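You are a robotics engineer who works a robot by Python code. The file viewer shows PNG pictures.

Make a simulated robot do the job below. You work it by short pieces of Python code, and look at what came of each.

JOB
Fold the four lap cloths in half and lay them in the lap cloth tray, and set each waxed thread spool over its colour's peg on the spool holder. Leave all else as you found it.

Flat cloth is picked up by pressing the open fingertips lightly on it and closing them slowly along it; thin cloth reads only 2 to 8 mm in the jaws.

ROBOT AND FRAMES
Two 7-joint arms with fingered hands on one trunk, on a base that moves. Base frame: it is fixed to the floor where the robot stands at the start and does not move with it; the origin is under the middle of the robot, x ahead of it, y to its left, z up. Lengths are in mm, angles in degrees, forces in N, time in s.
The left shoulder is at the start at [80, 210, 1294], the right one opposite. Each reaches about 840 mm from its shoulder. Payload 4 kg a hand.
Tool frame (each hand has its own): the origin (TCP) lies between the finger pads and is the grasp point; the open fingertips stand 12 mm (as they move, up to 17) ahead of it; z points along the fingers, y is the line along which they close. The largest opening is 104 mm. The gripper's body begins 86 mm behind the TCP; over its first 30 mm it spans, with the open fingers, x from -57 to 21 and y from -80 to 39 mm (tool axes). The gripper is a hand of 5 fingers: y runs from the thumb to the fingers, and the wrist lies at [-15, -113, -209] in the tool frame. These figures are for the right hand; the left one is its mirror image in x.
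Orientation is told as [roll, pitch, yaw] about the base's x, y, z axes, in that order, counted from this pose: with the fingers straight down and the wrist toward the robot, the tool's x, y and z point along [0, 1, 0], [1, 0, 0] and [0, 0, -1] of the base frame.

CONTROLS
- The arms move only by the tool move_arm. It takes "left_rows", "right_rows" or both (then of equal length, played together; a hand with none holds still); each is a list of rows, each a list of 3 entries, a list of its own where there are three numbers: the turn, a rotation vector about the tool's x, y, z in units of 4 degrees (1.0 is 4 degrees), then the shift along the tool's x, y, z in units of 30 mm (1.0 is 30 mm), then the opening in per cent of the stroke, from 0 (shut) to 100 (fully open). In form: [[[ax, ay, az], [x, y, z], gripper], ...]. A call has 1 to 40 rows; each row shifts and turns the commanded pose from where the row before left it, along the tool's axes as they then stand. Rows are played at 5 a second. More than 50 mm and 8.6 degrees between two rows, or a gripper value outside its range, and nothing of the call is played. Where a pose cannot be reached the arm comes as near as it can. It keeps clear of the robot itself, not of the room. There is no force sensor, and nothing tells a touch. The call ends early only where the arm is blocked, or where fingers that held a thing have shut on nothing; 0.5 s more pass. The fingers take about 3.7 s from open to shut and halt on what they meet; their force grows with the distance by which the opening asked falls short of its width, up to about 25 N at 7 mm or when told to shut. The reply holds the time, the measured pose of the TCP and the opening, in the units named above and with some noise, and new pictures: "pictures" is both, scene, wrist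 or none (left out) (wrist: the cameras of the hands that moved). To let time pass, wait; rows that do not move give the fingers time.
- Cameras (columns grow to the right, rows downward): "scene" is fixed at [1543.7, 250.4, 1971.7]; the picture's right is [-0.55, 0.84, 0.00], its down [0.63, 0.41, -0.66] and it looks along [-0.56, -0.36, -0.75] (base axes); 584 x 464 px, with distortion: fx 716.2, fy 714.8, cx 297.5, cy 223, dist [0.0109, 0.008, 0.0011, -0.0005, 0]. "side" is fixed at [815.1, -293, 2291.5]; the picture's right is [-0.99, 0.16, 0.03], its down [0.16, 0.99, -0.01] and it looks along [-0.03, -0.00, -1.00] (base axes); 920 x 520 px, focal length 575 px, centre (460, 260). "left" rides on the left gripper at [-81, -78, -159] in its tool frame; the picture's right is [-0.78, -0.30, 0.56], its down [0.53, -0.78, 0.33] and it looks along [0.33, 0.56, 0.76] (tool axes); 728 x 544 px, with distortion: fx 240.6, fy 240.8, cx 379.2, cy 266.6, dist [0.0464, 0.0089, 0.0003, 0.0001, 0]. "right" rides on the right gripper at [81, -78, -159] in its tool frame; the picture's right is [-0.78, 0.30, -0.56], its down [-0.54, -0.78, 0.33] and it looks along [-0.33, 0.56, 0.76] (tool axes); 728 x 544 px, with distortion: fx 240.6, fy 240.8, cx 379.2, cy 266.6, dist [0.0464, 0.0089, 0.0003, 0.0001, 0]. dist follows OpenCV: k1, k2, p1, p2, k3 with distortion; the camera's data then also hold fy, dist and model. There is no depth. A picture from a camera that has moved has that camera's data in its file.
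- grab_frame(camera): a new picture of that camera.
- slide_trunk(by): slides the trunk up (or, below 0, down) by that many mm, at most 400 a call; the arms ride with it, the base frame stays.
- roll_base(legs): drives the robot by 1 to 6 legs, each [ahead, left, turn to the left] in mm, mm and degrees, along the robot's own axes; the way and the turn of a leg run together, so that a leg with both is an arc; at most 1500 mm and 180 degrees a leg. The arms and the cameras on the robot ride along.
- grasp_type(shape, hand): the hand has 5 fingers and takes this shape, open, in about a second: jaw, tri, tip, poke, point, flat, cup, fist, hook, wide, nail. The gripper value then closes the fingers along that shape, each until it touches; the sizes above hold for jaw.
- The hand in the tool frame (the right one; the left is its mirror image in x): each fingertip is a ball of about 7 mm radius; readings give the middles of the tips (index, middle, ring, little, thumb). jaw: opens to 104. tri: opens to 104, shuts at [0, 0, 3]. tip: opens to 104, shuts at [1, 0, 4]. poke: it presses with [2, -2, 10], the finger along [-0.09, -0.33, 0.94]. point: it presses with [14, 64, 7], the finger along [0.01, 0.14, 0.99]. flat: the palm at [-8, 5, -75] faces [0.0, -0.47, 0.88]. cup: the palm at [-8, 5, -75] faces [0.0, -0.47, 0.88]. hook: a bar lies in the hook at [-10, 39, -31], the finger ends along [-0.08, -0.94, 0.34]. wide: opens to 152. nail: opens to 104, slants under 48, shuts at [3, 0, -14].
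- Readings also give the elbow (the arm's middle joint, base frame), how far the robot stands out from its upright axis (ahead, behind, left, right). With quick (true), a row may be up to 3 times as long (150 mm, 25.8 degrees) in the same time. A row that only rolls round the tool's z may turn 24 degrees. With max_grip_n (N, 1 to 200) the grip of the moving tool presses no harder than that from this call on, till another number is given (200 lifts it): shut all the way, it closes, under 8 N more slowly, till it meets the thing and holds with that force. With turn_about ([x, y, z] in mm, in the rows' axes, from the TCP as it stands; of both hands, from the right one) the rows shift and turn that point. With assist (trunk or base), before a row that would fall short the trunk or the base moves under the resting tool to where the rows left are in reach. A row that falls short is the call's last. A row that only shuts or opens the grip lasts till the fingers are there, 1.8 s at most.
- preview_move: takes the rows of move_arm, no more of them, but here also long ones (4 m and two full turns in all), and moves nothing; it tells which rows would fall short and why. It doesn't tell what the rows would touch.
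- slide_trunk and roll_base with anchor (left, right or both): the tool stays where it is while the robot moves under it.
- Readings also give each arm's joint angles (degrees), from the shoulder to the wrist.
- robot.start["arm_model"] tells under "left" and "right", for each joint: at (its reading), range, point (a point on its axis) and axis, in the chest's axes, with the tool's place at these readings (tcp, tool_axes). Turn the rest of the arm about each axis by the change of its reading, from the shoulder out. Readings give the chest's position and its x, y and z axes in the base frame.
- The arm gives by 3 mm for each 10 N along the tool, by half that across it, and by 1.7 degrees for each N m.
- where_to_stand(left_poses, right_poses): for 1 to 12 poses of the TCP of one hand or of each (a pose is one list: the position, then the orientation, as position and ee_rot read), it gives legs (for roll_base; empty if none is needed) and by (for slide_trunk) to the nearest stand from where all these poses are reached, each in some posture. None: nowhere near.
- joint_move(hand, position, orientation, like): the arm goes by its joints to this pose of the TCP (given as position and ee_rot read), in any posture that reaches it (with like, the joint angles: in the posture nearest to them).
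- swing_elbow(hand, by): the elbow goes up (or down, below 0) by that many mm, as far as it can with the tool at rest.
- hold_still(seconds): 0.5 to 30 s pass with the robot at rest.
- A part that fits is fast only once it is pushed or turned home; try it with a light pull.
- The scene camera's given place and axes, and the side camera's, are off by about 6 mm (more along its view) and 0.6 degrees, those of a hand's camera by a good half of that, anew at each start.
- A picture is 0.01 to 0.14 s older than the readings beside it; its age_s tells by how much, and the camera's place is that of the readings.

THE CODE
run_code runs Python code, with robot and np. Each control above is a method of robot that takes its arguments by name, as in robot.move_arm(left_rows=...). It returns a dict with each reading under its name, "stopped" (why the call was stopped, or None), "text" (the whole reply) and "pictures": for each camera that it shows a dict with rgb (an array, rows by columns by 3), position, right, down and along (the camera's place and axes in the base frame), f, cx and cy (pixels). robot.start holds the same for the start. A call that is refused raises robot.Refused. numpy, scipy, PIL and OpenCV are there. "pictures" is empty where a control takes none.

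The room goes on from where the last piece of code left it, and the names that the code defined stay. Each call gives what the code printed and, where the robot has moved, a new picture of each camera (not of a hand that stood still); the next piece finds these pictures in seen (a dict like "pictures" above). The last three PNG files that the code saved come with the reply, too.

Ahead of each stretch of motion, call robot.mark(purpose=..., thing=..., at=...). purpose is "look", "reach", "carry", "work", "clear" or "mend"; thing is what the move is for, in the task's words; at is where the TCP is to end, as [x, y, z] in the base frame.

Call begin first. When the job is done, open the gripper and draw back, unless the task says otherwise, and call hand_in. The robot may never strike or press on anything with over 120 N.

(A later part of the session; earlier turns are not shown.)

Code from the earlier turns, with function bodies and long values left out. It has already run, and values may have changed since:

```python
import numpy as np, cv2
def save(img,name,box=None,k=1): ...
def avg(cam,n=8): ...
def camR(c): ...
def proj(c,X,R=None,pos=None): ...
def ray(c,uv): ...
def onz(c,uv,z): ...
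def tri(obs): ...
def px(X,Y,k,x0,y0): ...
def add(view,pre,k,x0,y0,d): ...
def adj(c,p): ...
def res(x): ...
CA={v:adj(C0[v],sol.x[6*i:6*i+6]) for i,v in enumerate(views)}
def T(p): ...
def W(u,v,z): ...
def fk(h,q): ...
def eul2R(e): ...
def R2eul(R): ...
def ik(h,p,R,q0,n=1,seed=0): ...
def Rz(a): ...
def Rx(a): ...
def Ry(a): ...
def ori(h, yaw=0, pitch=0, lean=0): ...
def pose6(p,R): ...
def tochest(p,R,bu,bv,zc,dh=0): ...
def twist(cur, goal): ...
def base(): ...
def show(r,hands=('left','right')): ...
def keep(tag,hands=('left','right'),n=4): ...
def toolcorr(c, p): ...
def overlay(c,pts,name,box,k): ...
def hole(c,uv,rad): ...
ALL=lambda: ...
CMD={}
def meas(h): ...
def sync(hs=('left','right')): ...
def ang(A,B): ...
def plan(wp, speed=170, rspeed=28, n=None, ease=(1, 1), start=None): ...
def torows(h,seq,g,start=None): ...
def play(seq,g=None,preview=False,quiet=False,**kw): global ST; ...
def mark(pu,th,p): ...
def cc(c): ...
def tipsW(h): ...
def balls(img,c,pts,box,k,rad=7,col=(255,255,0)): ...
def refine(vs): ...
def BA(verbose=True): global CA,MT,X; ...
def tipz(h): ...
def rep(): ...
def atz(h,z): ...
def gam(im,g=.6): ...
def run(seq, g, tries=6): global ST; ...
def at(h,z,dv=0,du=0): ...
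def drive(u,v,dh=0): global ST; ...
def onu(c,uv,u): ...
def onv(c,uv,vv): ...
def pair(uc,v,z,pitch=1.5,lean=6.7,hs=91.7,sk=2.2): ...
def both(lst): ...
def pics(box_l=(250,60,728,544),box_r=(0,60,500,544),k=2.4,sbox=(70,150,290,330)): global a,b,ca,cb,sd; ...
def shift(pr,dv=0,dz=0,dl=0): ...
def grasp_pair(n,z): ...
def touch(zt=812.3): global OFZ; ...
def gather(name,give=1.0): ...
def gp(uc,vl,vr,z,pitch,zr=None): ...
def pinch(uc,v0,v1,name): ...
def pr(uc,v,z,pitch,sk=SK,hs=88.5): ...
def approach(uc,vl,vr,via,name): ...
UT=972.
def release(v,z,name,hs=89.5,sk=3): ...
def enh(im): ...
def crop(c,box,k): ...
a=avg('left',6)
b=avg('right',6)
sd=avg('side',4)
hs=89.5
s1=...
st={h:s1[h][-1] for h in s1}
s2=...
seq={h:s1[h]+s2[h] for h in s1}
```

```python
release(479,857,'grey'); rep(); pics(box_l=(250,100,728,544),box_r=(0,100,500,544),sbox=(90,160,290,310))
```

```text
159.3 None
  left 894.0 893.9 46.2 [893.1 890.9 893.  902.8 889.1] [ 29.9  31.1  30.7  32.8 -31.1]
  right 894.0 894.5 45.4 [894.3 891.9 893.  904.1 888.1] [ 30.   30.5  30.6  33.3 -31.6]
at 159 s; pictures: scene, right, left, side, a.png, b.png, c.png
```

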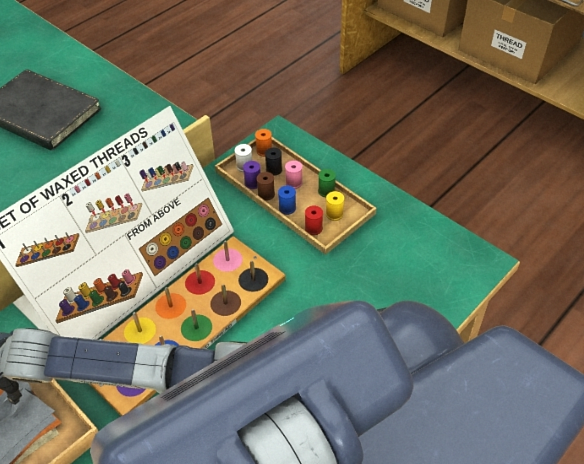

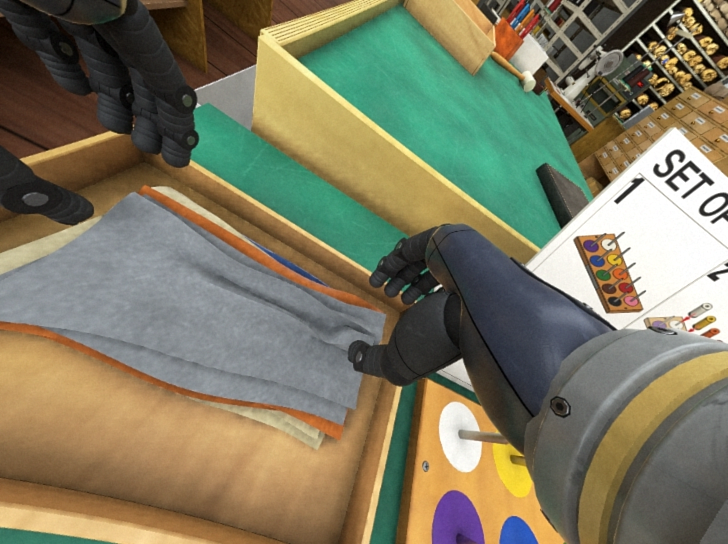

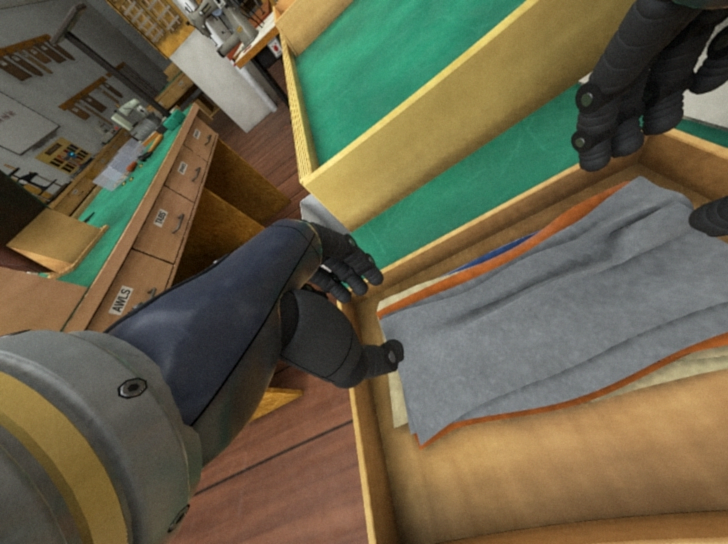

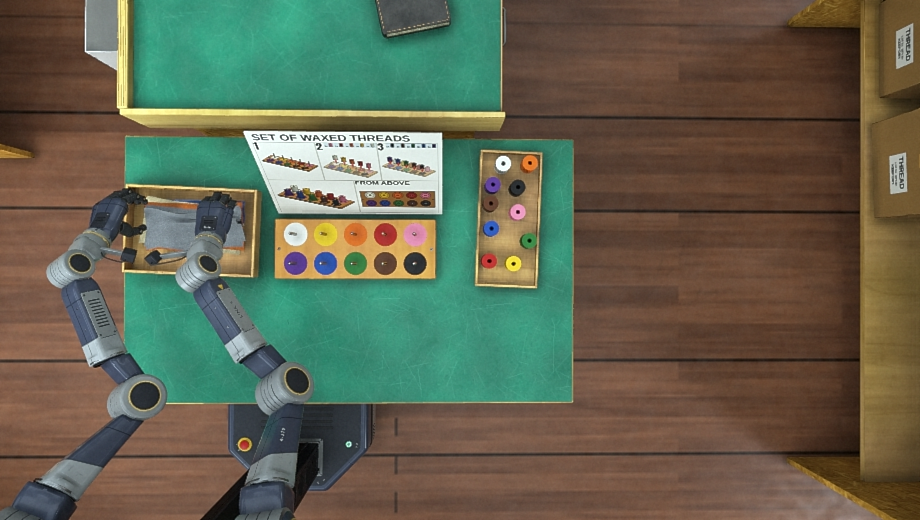

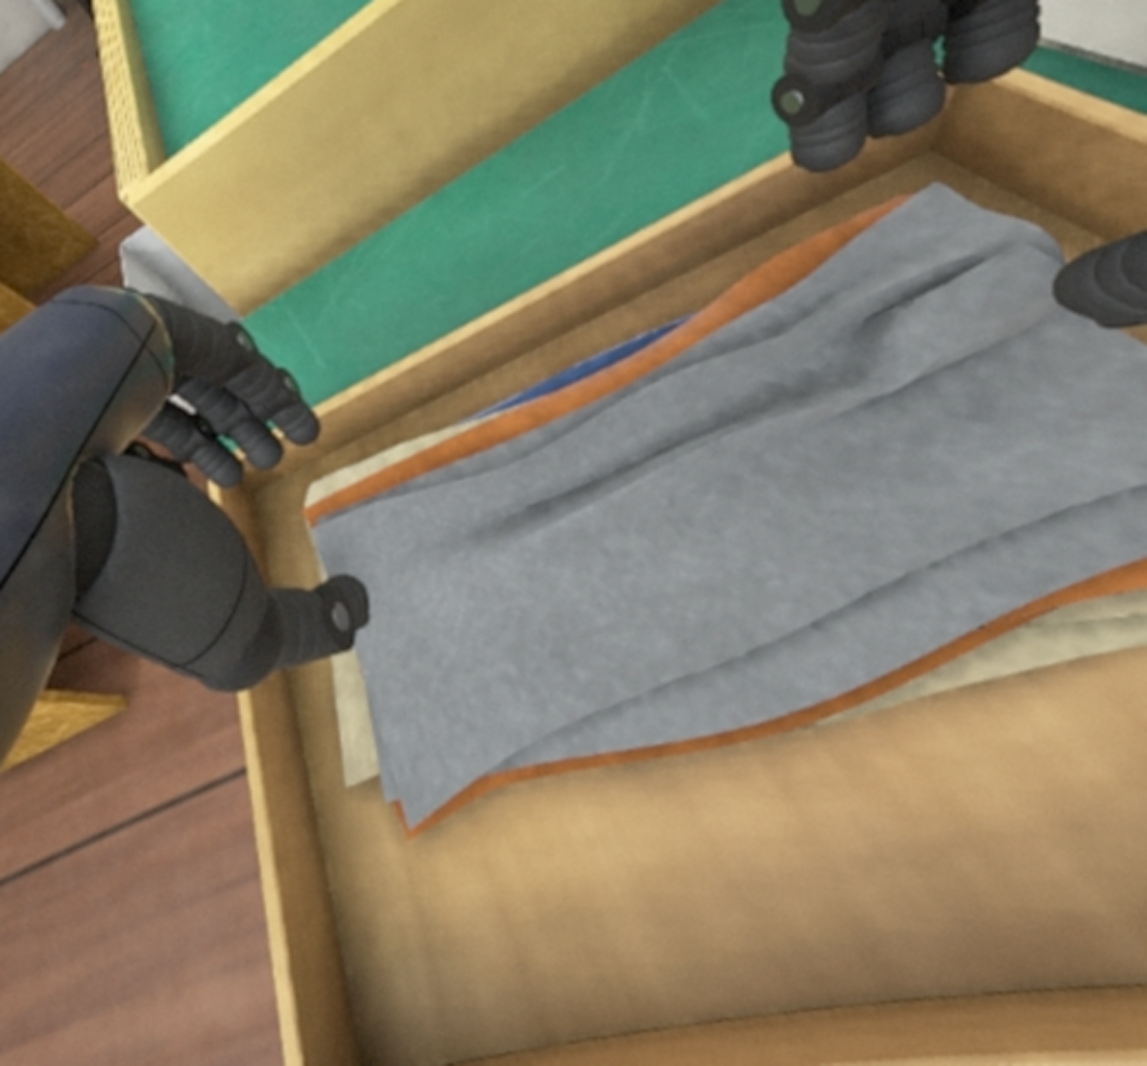

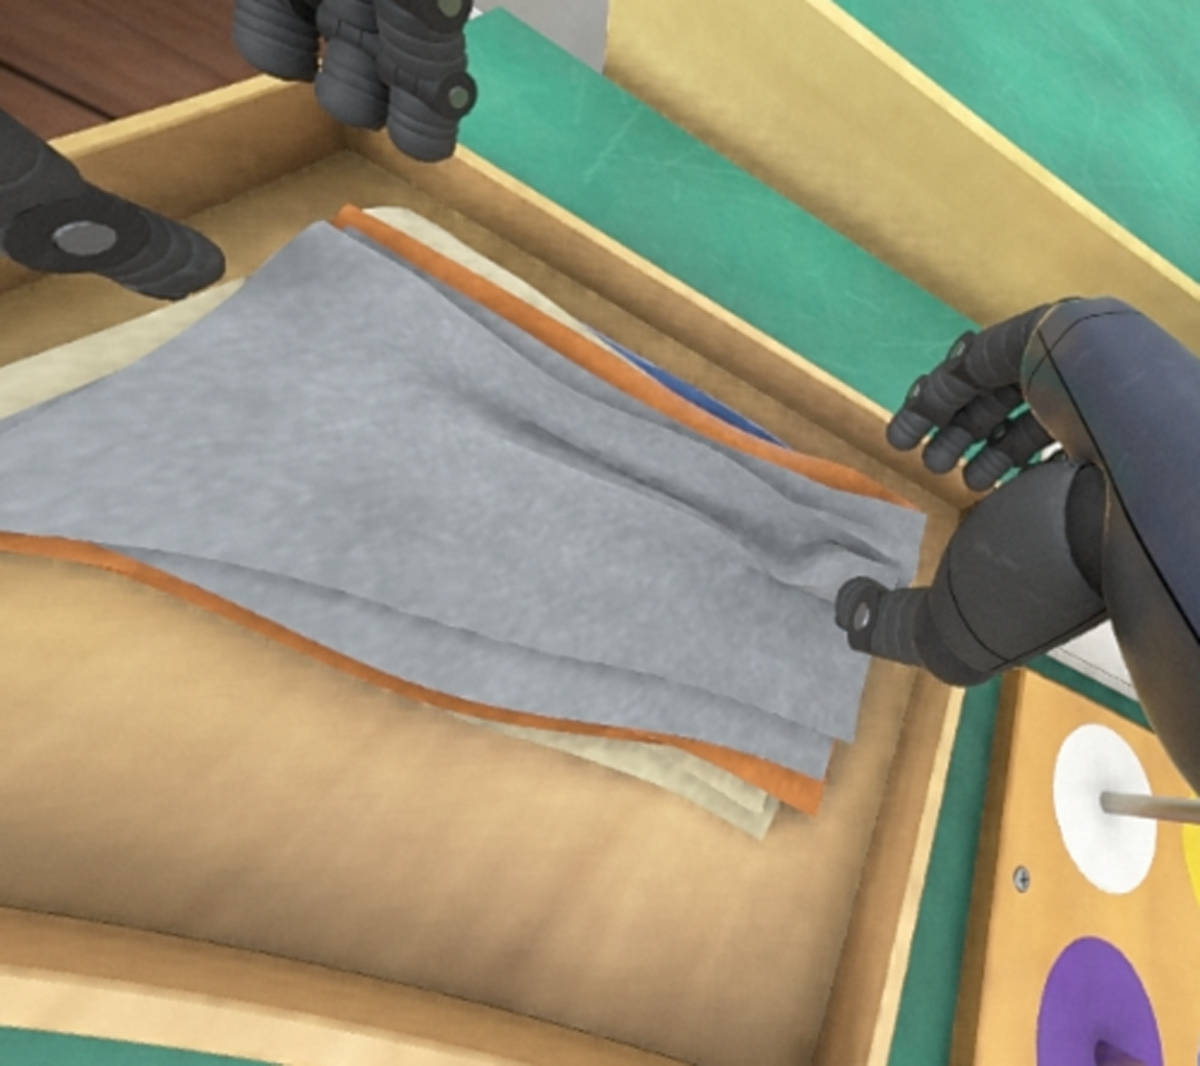

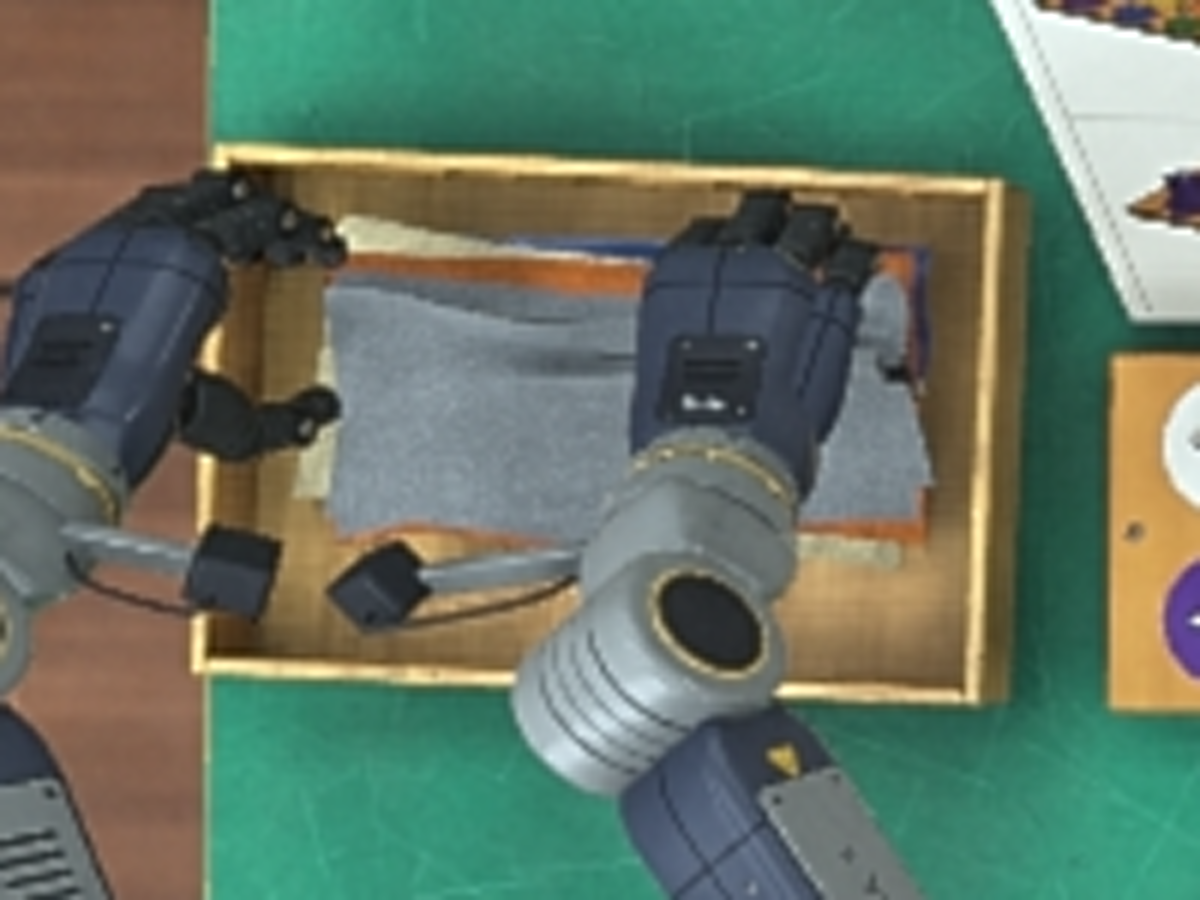

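```python
a['hand']='left'; b['hand']='right'; ca,cb=cc(a),cc(b)
L=lambda X_,Y_:(ca,px(X_,Y_,2.4,250,100)); Rr=lambda X_,Y_:(cb,px(X_,Y_,2.4,0,100)); S=lambda X_,Y_:(CA['side'],px(X_,Y_,6,90,160))
def tt(*o):
    p=tri(o); return T(p).round(0),[np.linalg.norm(proj(c,p)[0]-uv).round(1) for c,uv in o]
print('fold R',tt(L(935,183),Rr(926,514)))
print('fold L',tt(L(313,526),Rr(325,221)))
print('top R',tt(Rr(853,742),S(932,485)))
print('bot R',tt(Rr(824,781),S(922,516)))
print('top L',tt(L(415,826),S(343,537)))
print('bot L',tt(L(388,800),S(330,515)))
print('ripple',tt(L(870,322),Rr(825,545)), tt(L(990,257),Rr(897,563)))
print('orange FL',tt(L(411,838),S(338,543)),'orange R',tt(Rr(817,815),S(925,543)))
save(gam(a['rgb'],.8),'a.png',(520,150,728,300),6); save(gam(b['rgb'],.8),'b.png',(230,250,410,400),7)
```

```text
fold R (array([851., 507., 844.]), [np.float64(0.8), np.float64(0.6)])
fold L (array([1086.,  501.,  840.]), [np.float64(0.1), np.float64(0.1)])
top R (array([843., 420., 818.]), [np.float64(0.1), np.float64(0.0)])
bot R (array([848., 406., 815.]), [np.float64(0.9), np.float64(0.2)])
top L (array([1092.,  397.,  813.]), [np.float64(0.8), np.float64(0.2)])
bot L (array([1106.,  407.,  797.]), [np.float64(0.3), np.float64(0.1)])
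ripple (array([885., 480., 831.]), [np.float64(0.3), np.float64(0.2)]) (array([853., 484., 833.]), [np.float64(2.6), np.float64(1.8)])
orange FL (array([1097.,  394.,  808.]), [np.float64(0.8), np.float64(0.2)]) orange R (array([847., 396., 815.]), [np.float64(0.3), np.float64(0.1)])
at 159 s; pictures: a.png, b.png
```

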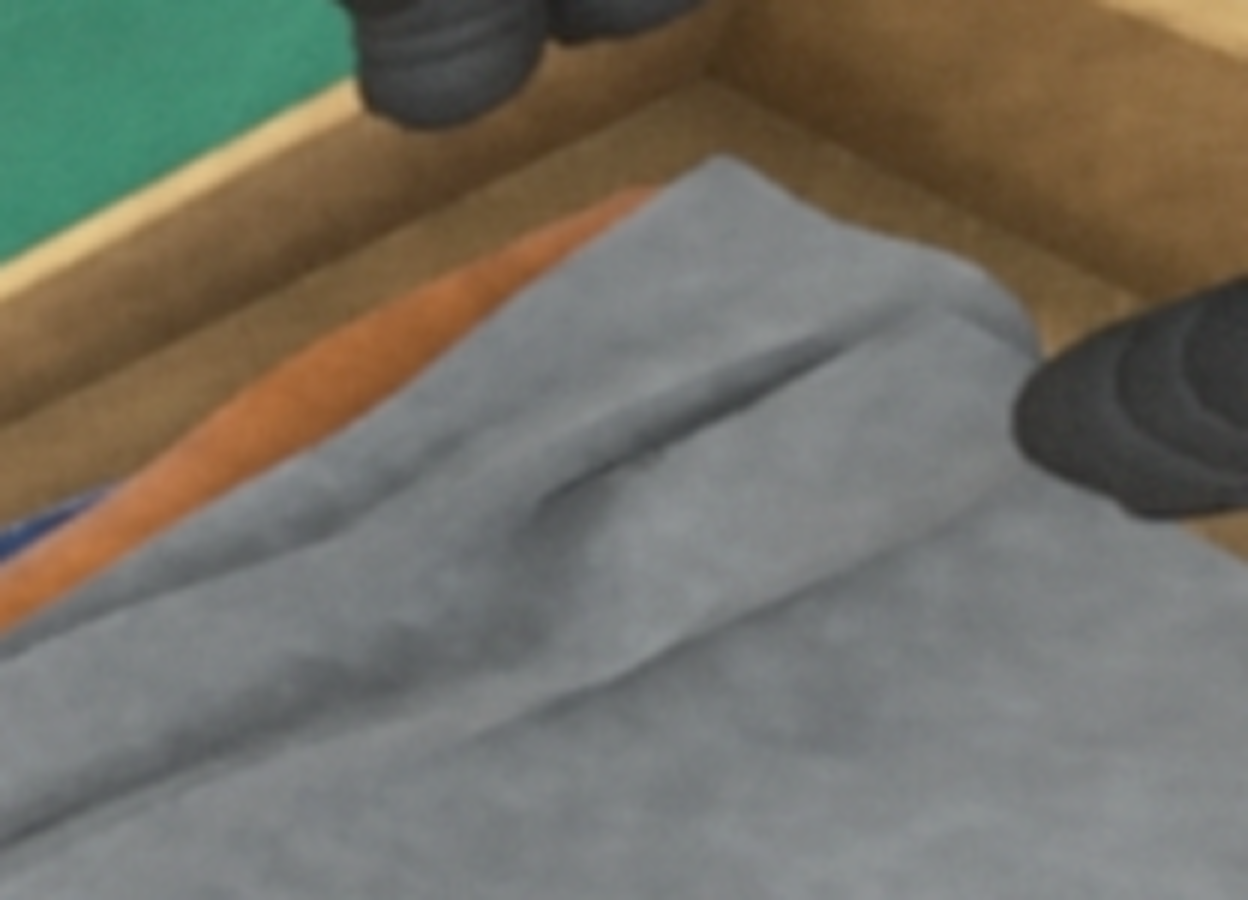

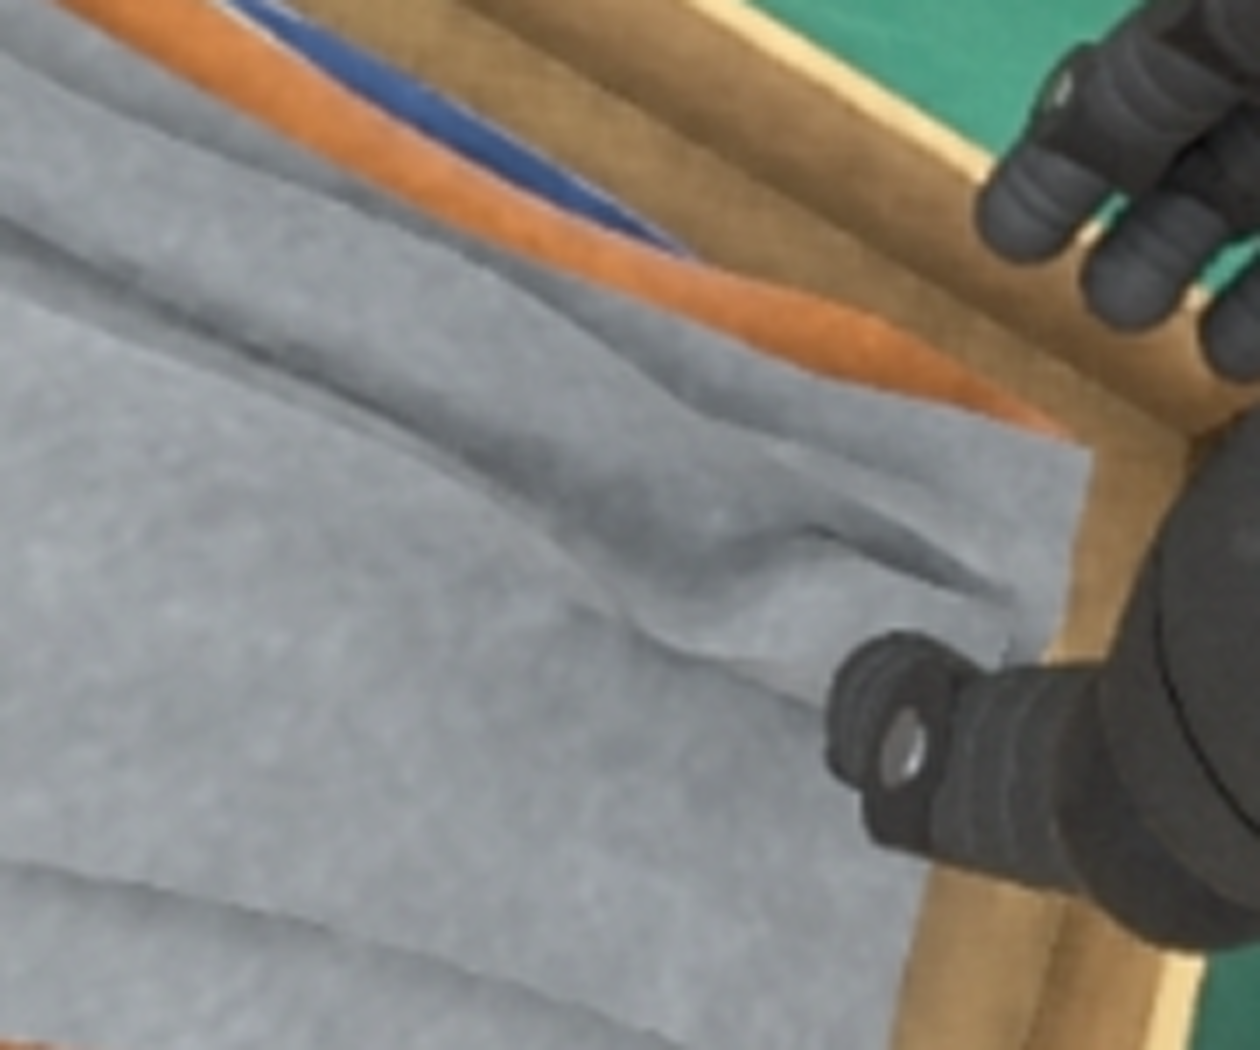

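```python
def curve_match(Lpts,Rpts):
    Rp=np.array([px(x,y,2.4,0,100) for x,y in Rpts]); t=np.linspace(0,len(Rp)-1,400)
    C=np.c_[np.interp(t,range(len(Rp)),Rp[:,0]),np.interp(t,range(len(Rp)),Rp[:,1])]
    for x,y in Lpts:
        uv=px(x,y,2.4,250,100); out=[]
        for z in np.arange(800,850,1.):
            p=onz(ca,uv,z)[0]; q=proj(cb,p)[0]; out.append((np.linalg.norm(C-q,axis=1).min(),z,T(p)))
        o=min(out,key=lambda a:a[0]); print((x,y),o[2].round(0),round(o[0],2),[round(a[0],1) for a in out[::8]])
curve_match([(600,711),(800,623),(1000,533),(1130,491)],[(130,547),(300,580),(480,634),(600,657),(700,682),(853,742)])
save(gam(sd['rgb'],.8),'c.png',(130,190,260,265),10)
```

```text
(600, 711) [1016.  406.  840.] 0.02 [np.float64(2.4), np.float64(2.0), np.float64(1.6), np.float64(1.2), np.float64(0.7), np.float64(0.0), np.float64(1.0)]
(800, 623) [959. 410. 838.] 0.08 [np.float64(3.5), np.float64(2.8), np.float64(2.2), np.float64(1.4), np.float64(0.7), np.float64(0.2), np.float64(1.1)]
(1000, 533) [915. 413. 849.] 1.09 [np.float64(3.6), np.float64(3.3), np.float64(3.1), np.float64(2.8), np.float64(2.4), np.float64(1.9), np.float64(1.2)]
(1130, 491) [893. 414. 849.] 1.66 [np.float64(3.5), np.float64(3.3), np.float64(3.0), np.float64(2.7), np.float64(2.4), np.float64(2.1), np.float64(1.7)]
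at 159 s; pictures: c.png
```

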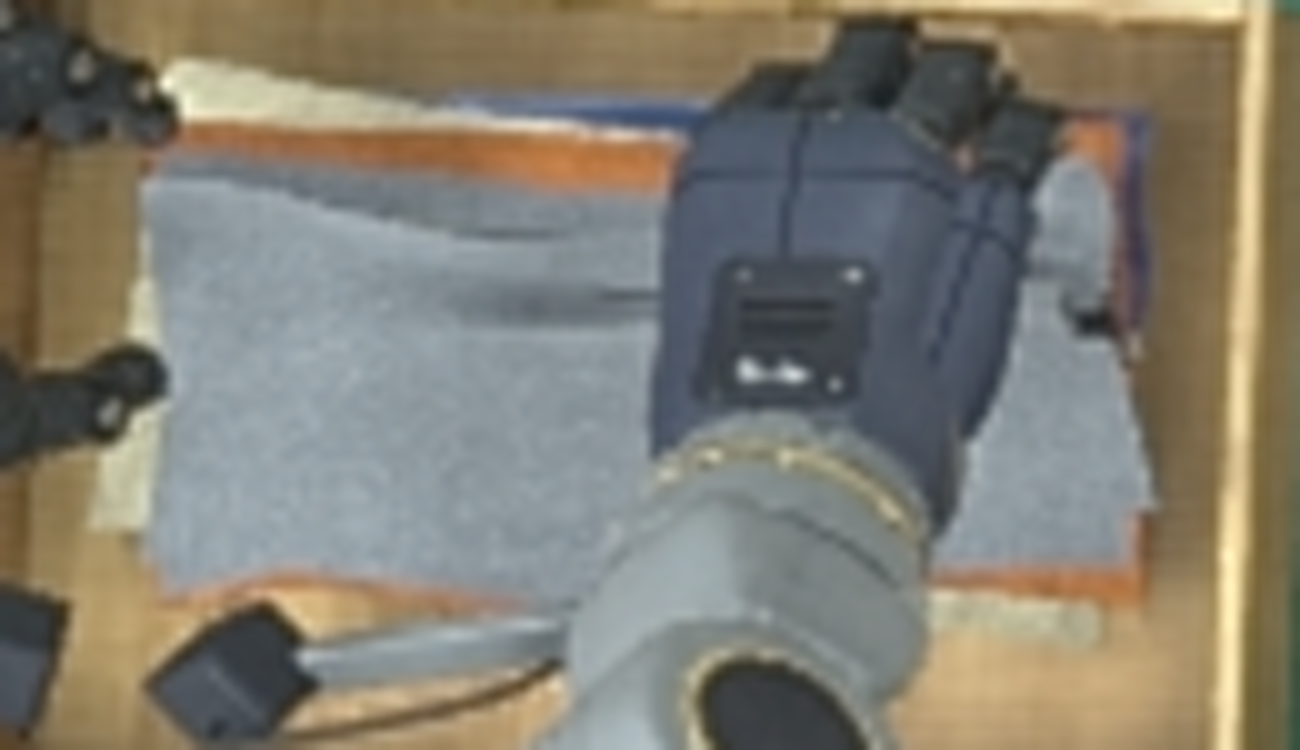

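```python
rp=lambda u,v,z,p=0,yaw=0,lean=6.7:(W(u,v,z),ori('right',yaw,p,lean))
mark('work','grey lap cloth',W(912,392,829))
seq=plan({'right':[rp(897,436,872,1),rp(910,415,843,0),rp(912,412,829,0)]},speed=110)
play(seq,45,quiet=True); rep(); pics(box_l=(250,100,728,544),box_r=(0,100,500,544),sbox=(90,160,290,310))
```

```text
161.1 None
  left 894.0 893.6 46.8 [892.8 890.6 892.7 902.5 888.8] [ 29.9  31.1  30.7  32.8 -31.1]
  right 829.0 830.0 45.4 [827.7 825.2 826.3 837.2 825.8] [ 30.   30.5  30.6  33.3 -31.6]
at 161 s; pictures: scene, right, side, a.png, b.png, c.png
```

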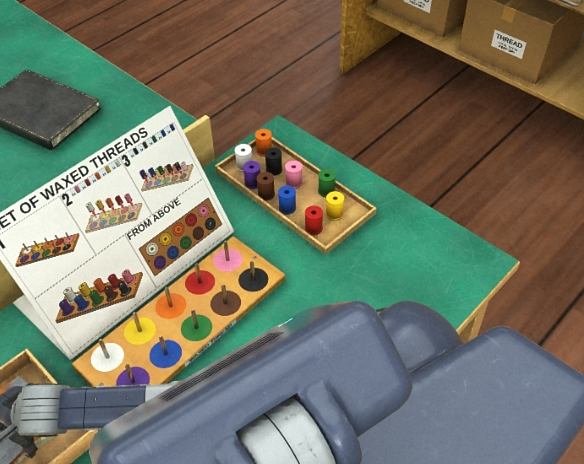

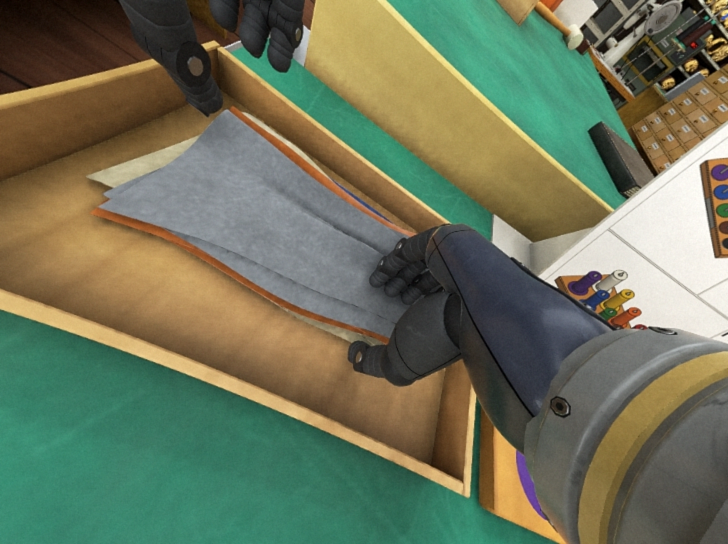

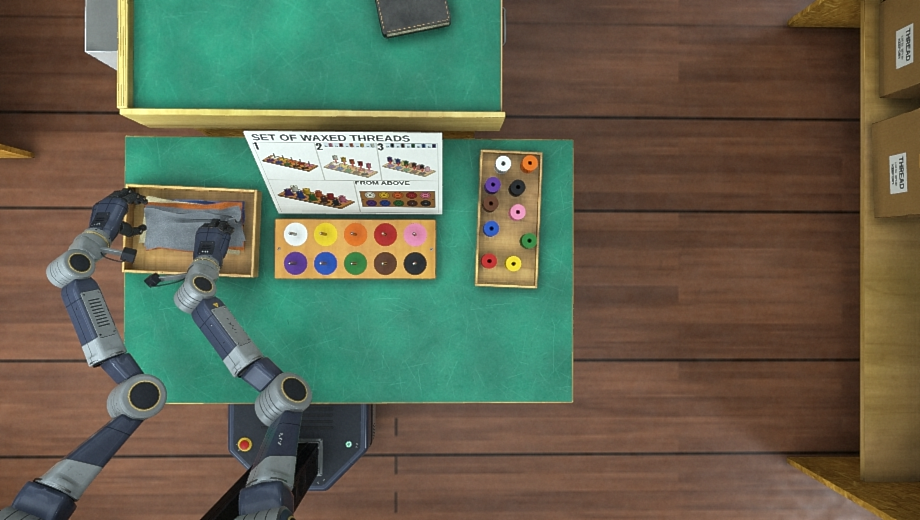

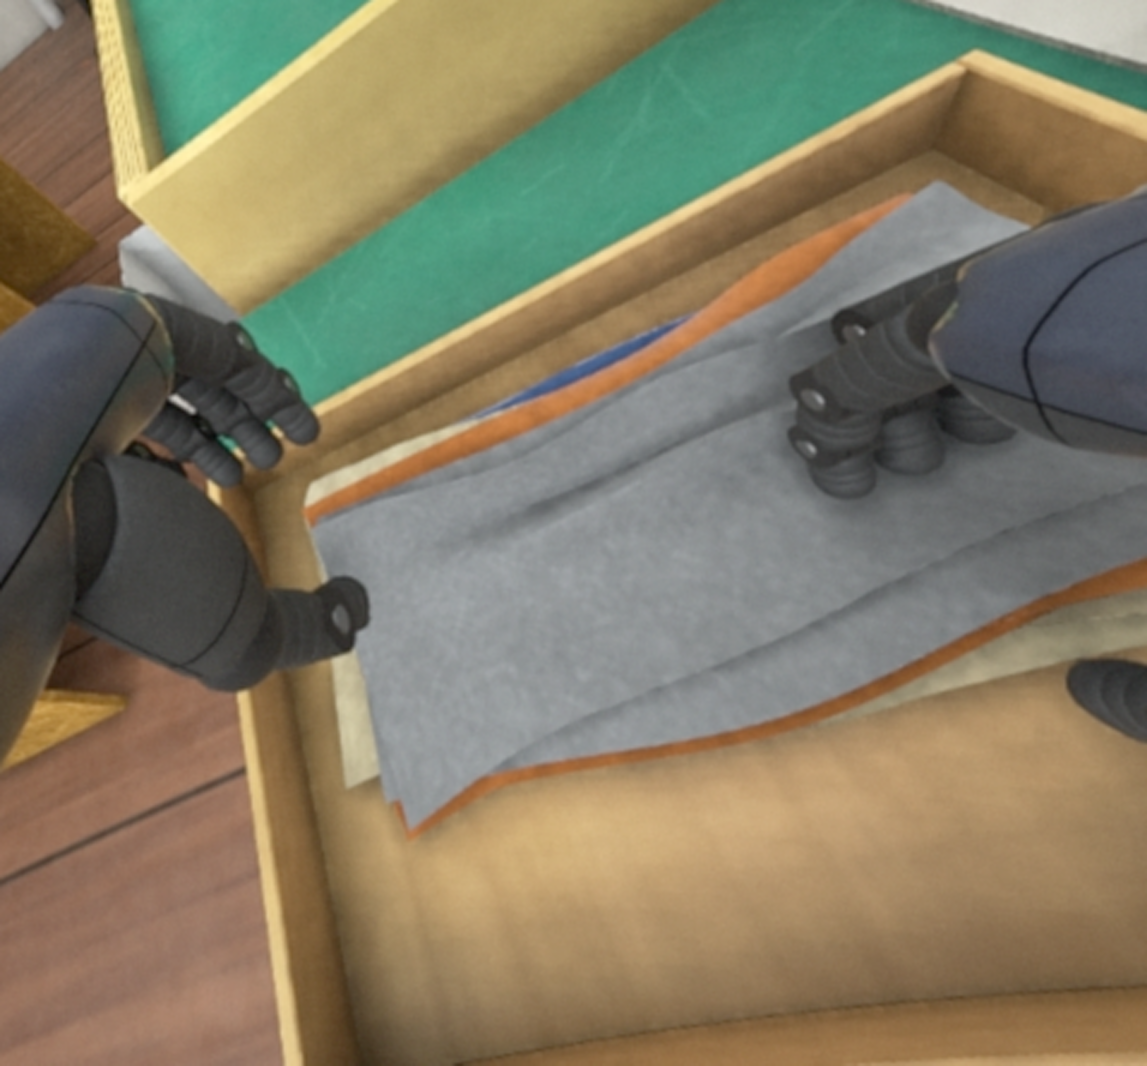

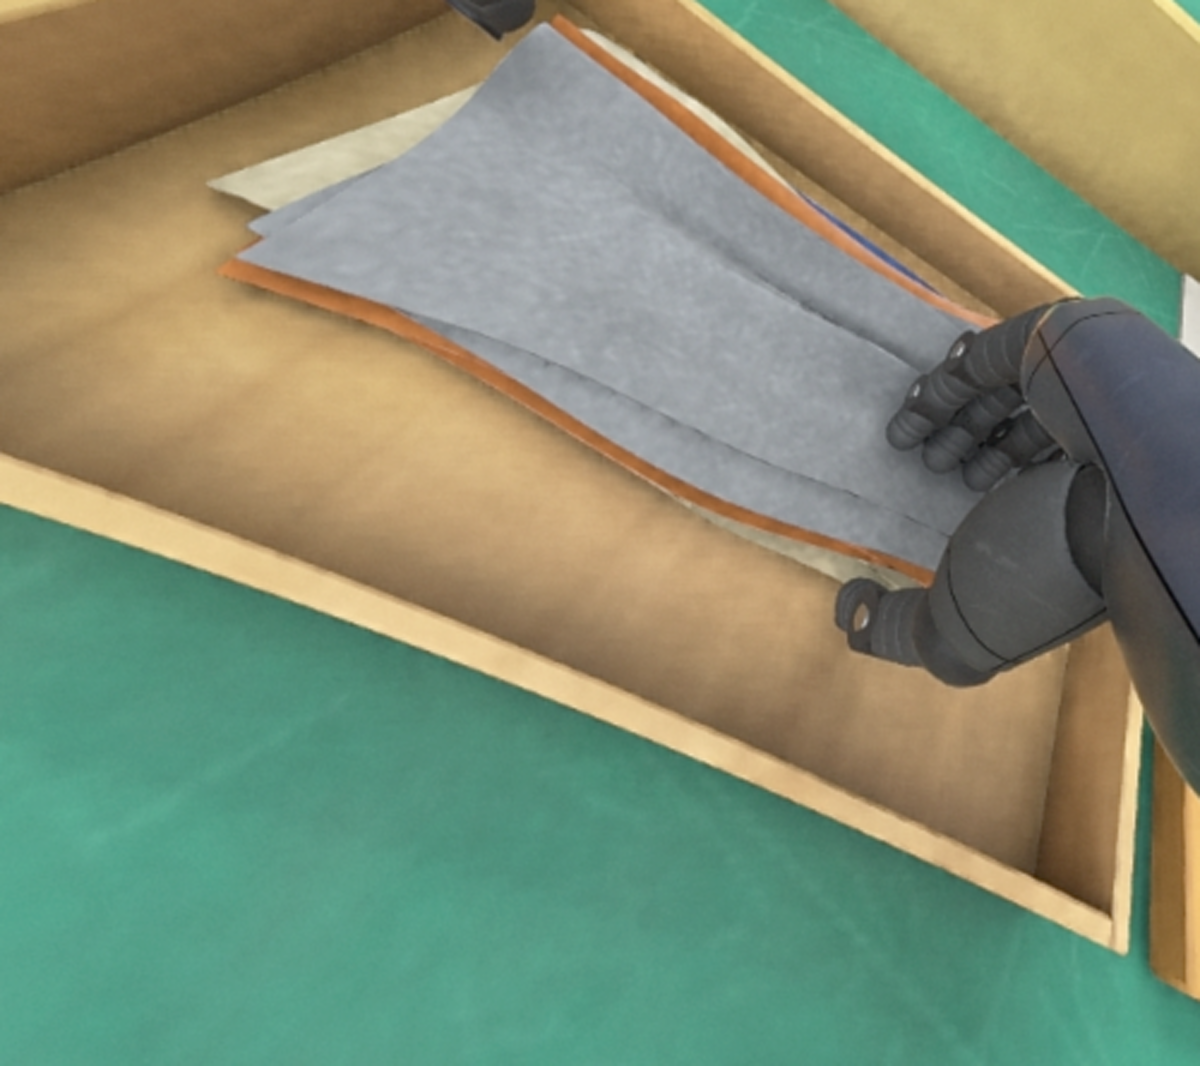

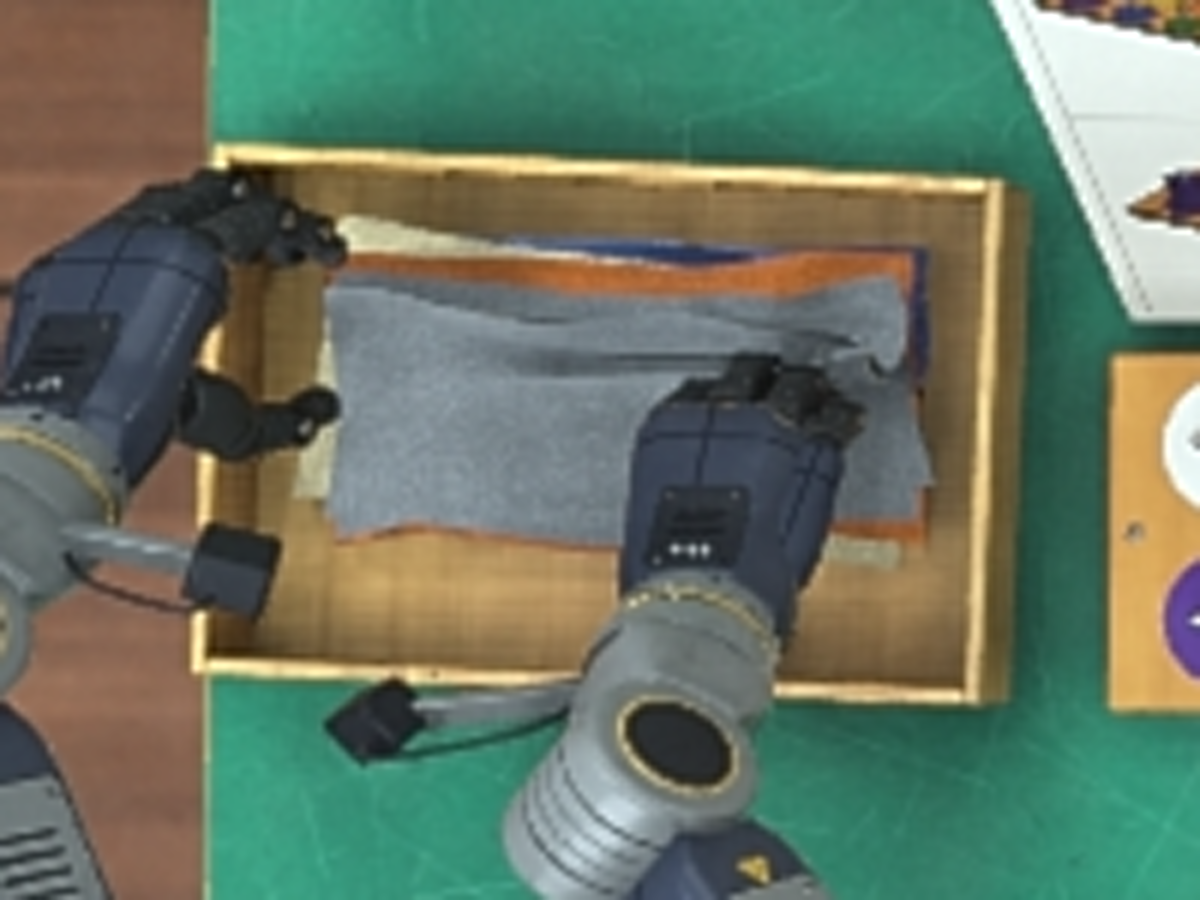

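```python
run({'right':[rp(912,411.5,828.6,-3.5),rp(912,407,828.8,-5),rp(912,401,828.5,-5),rp(912,395,828.2,-5)]},45); rep(); pics(box_l=(250,100,728,544),box_r=(0,100,500,544),sbox=(90,160,290,310))
```

```text
162.5 None
  left 894.0 893.5 46.8 [892.7 890.5 892.6 902.4 888.7] [ 29.9  31.1  30.7  32.8 -31.1]
  right 828.2 829.3 46.6 [824.4 822.8 823.  833.7 827.8] [ 30.   29.7  30.6  33.3 -31.6]
at 163 s; pictures: scene, right, side, a.png, b.png, c.png
```

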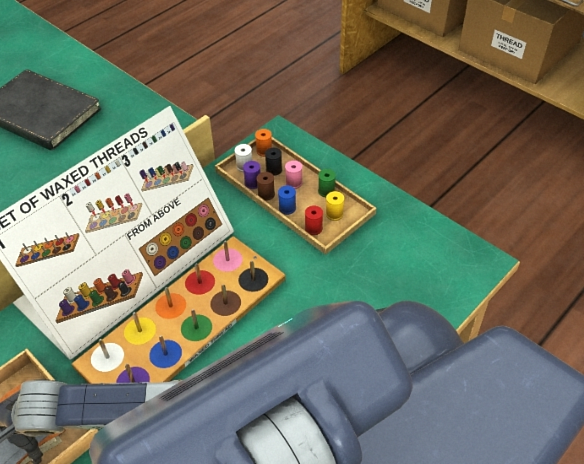

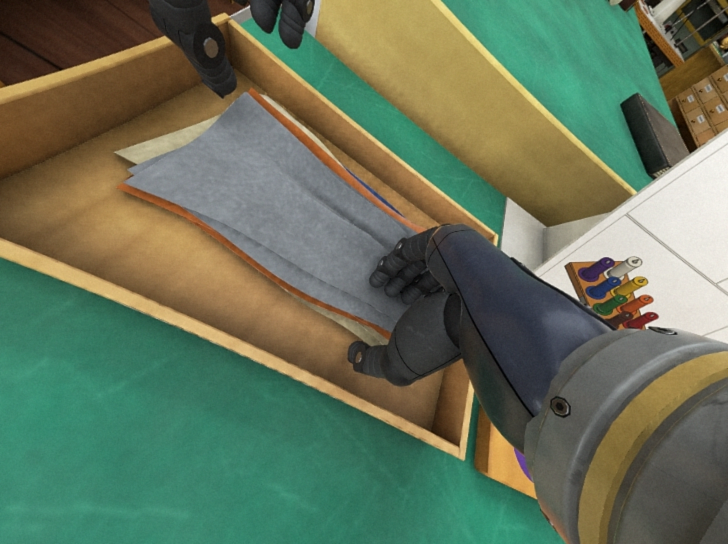

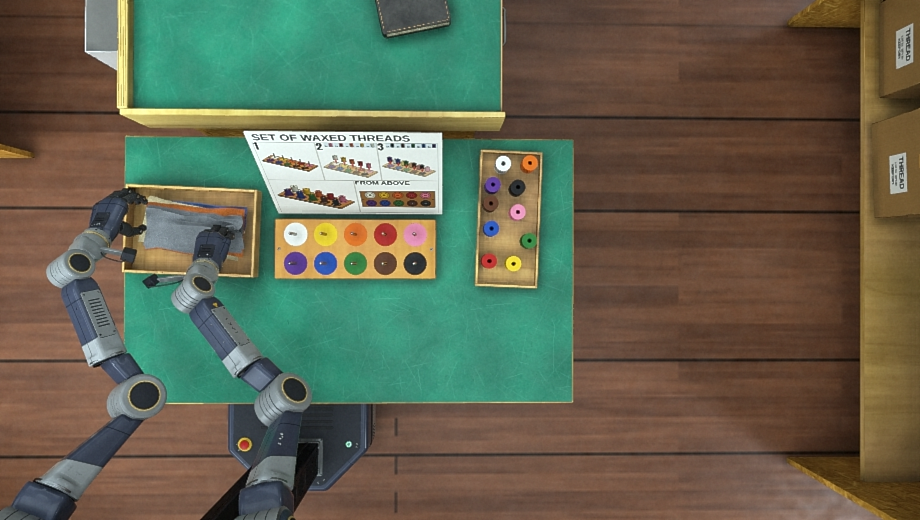

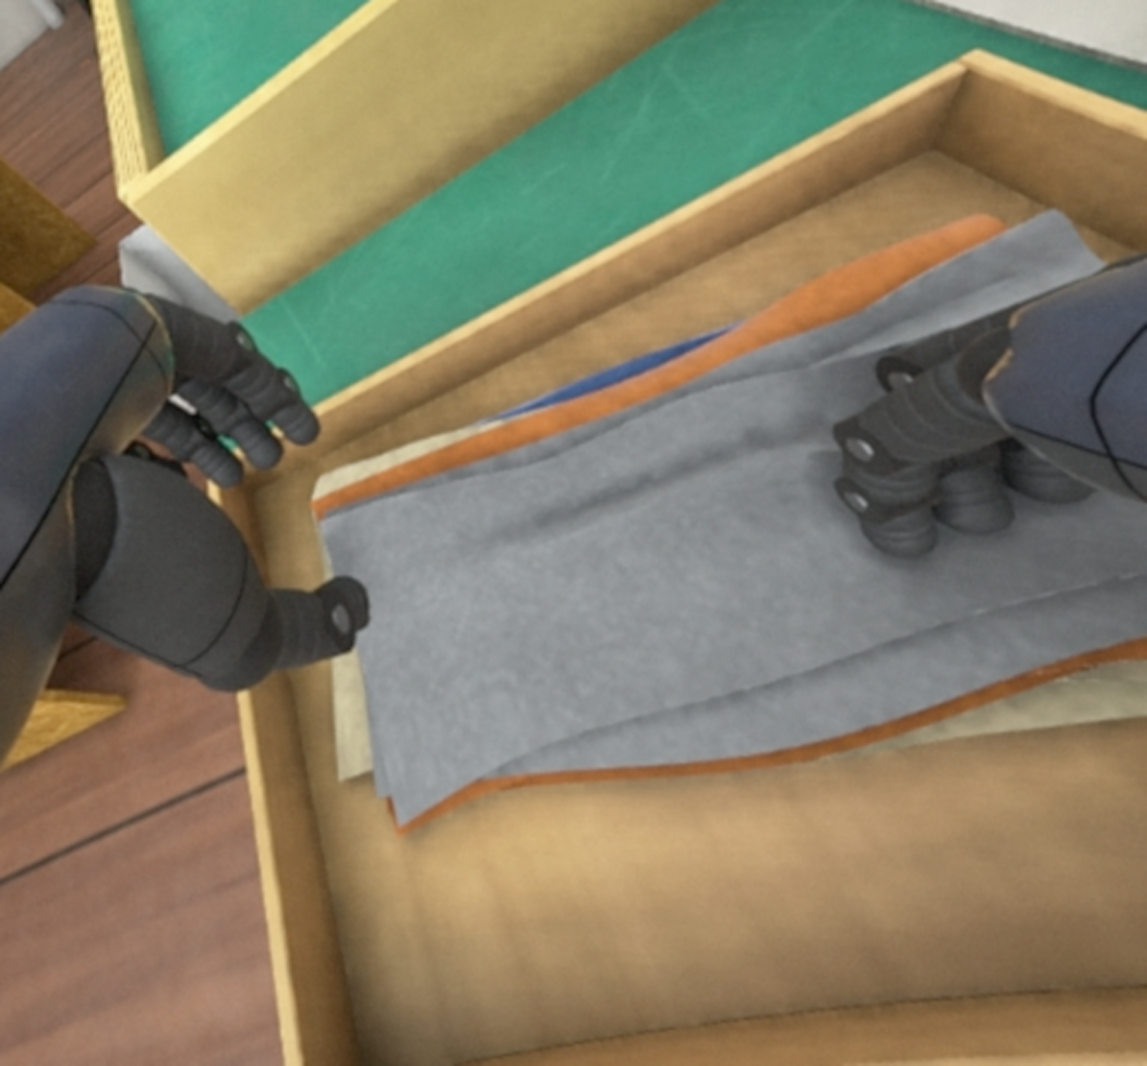

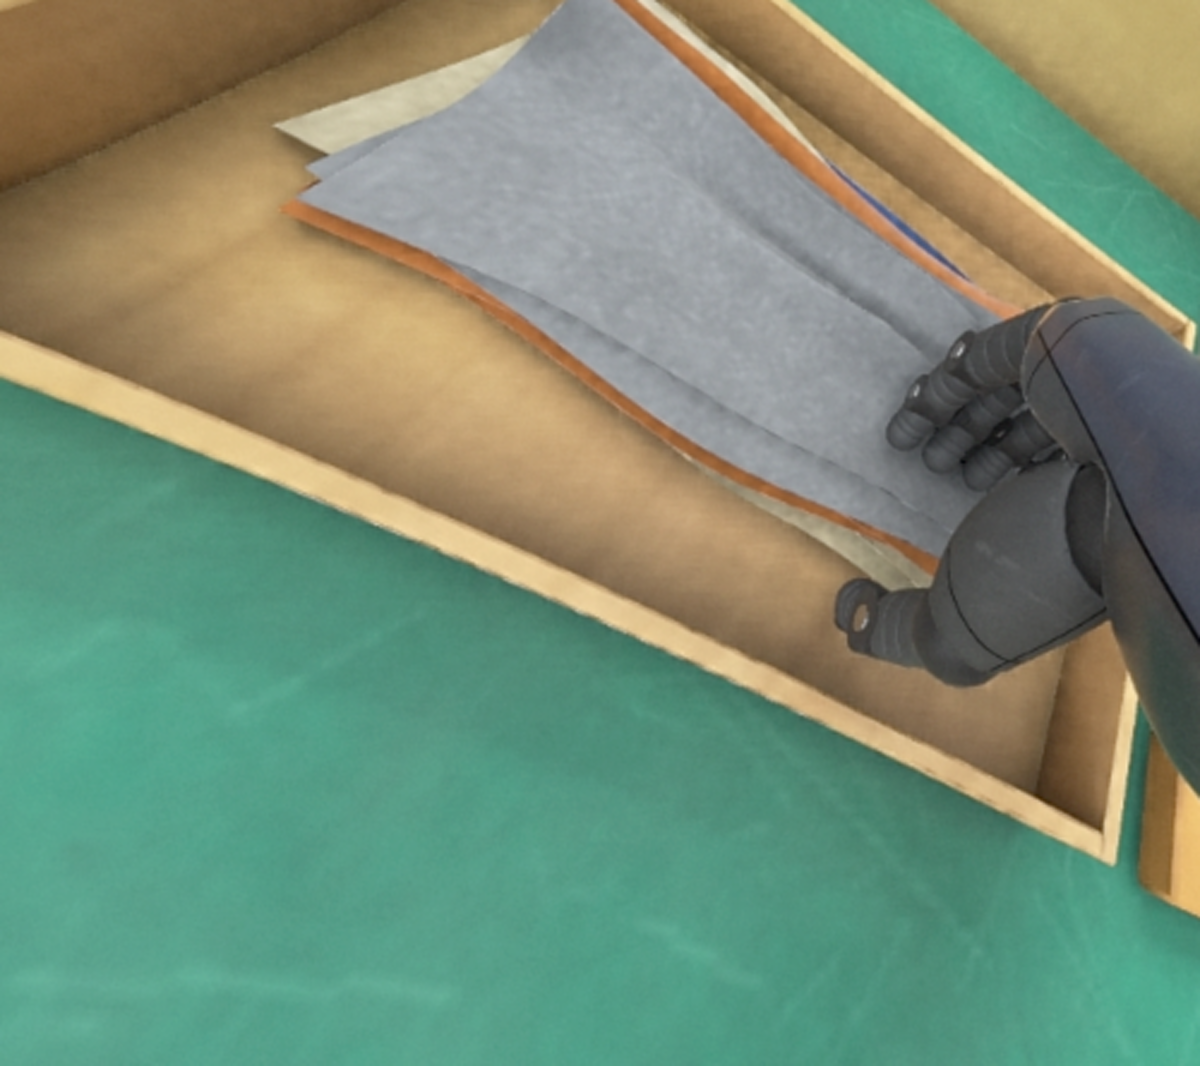

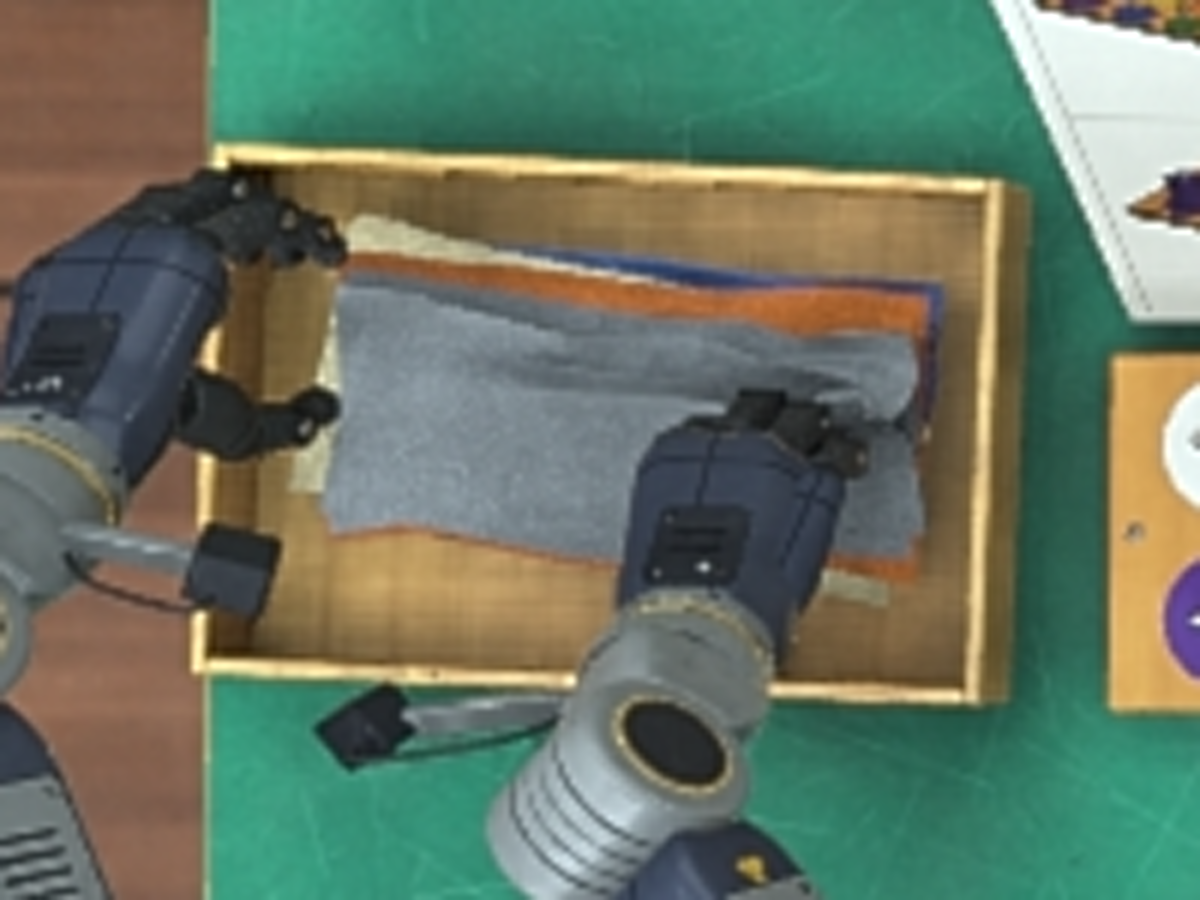

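```python
mark('clear','grey lap cloth',W(860,350,925))
seq=plan({'right':[rp(912,396,845,-4),rp(905,392,885,-1),rp(870,360,925,2,0,4)]},speed=150)
play(seq,45,quiet=True); rep(); pics(box_l=(330,130,728,480),box_r=(100,100,500,400),k=3,sbox=(115,175,275,285))
```

```text
164.3 None
  left 894.0 893.6 46.8 [892.8 890.6 892.7 902.5 888.8] [ 29.9  31.1  30.7  32.8 -31.1]
  right 925.0 925.6 45.8 [924.1 922.2 924.2 935.8 920.3] [ 30.   30.3  30.6  33.3 -31.6]
at 164 s; pictures: scene, right, side, a.png, b.png, c.png
```

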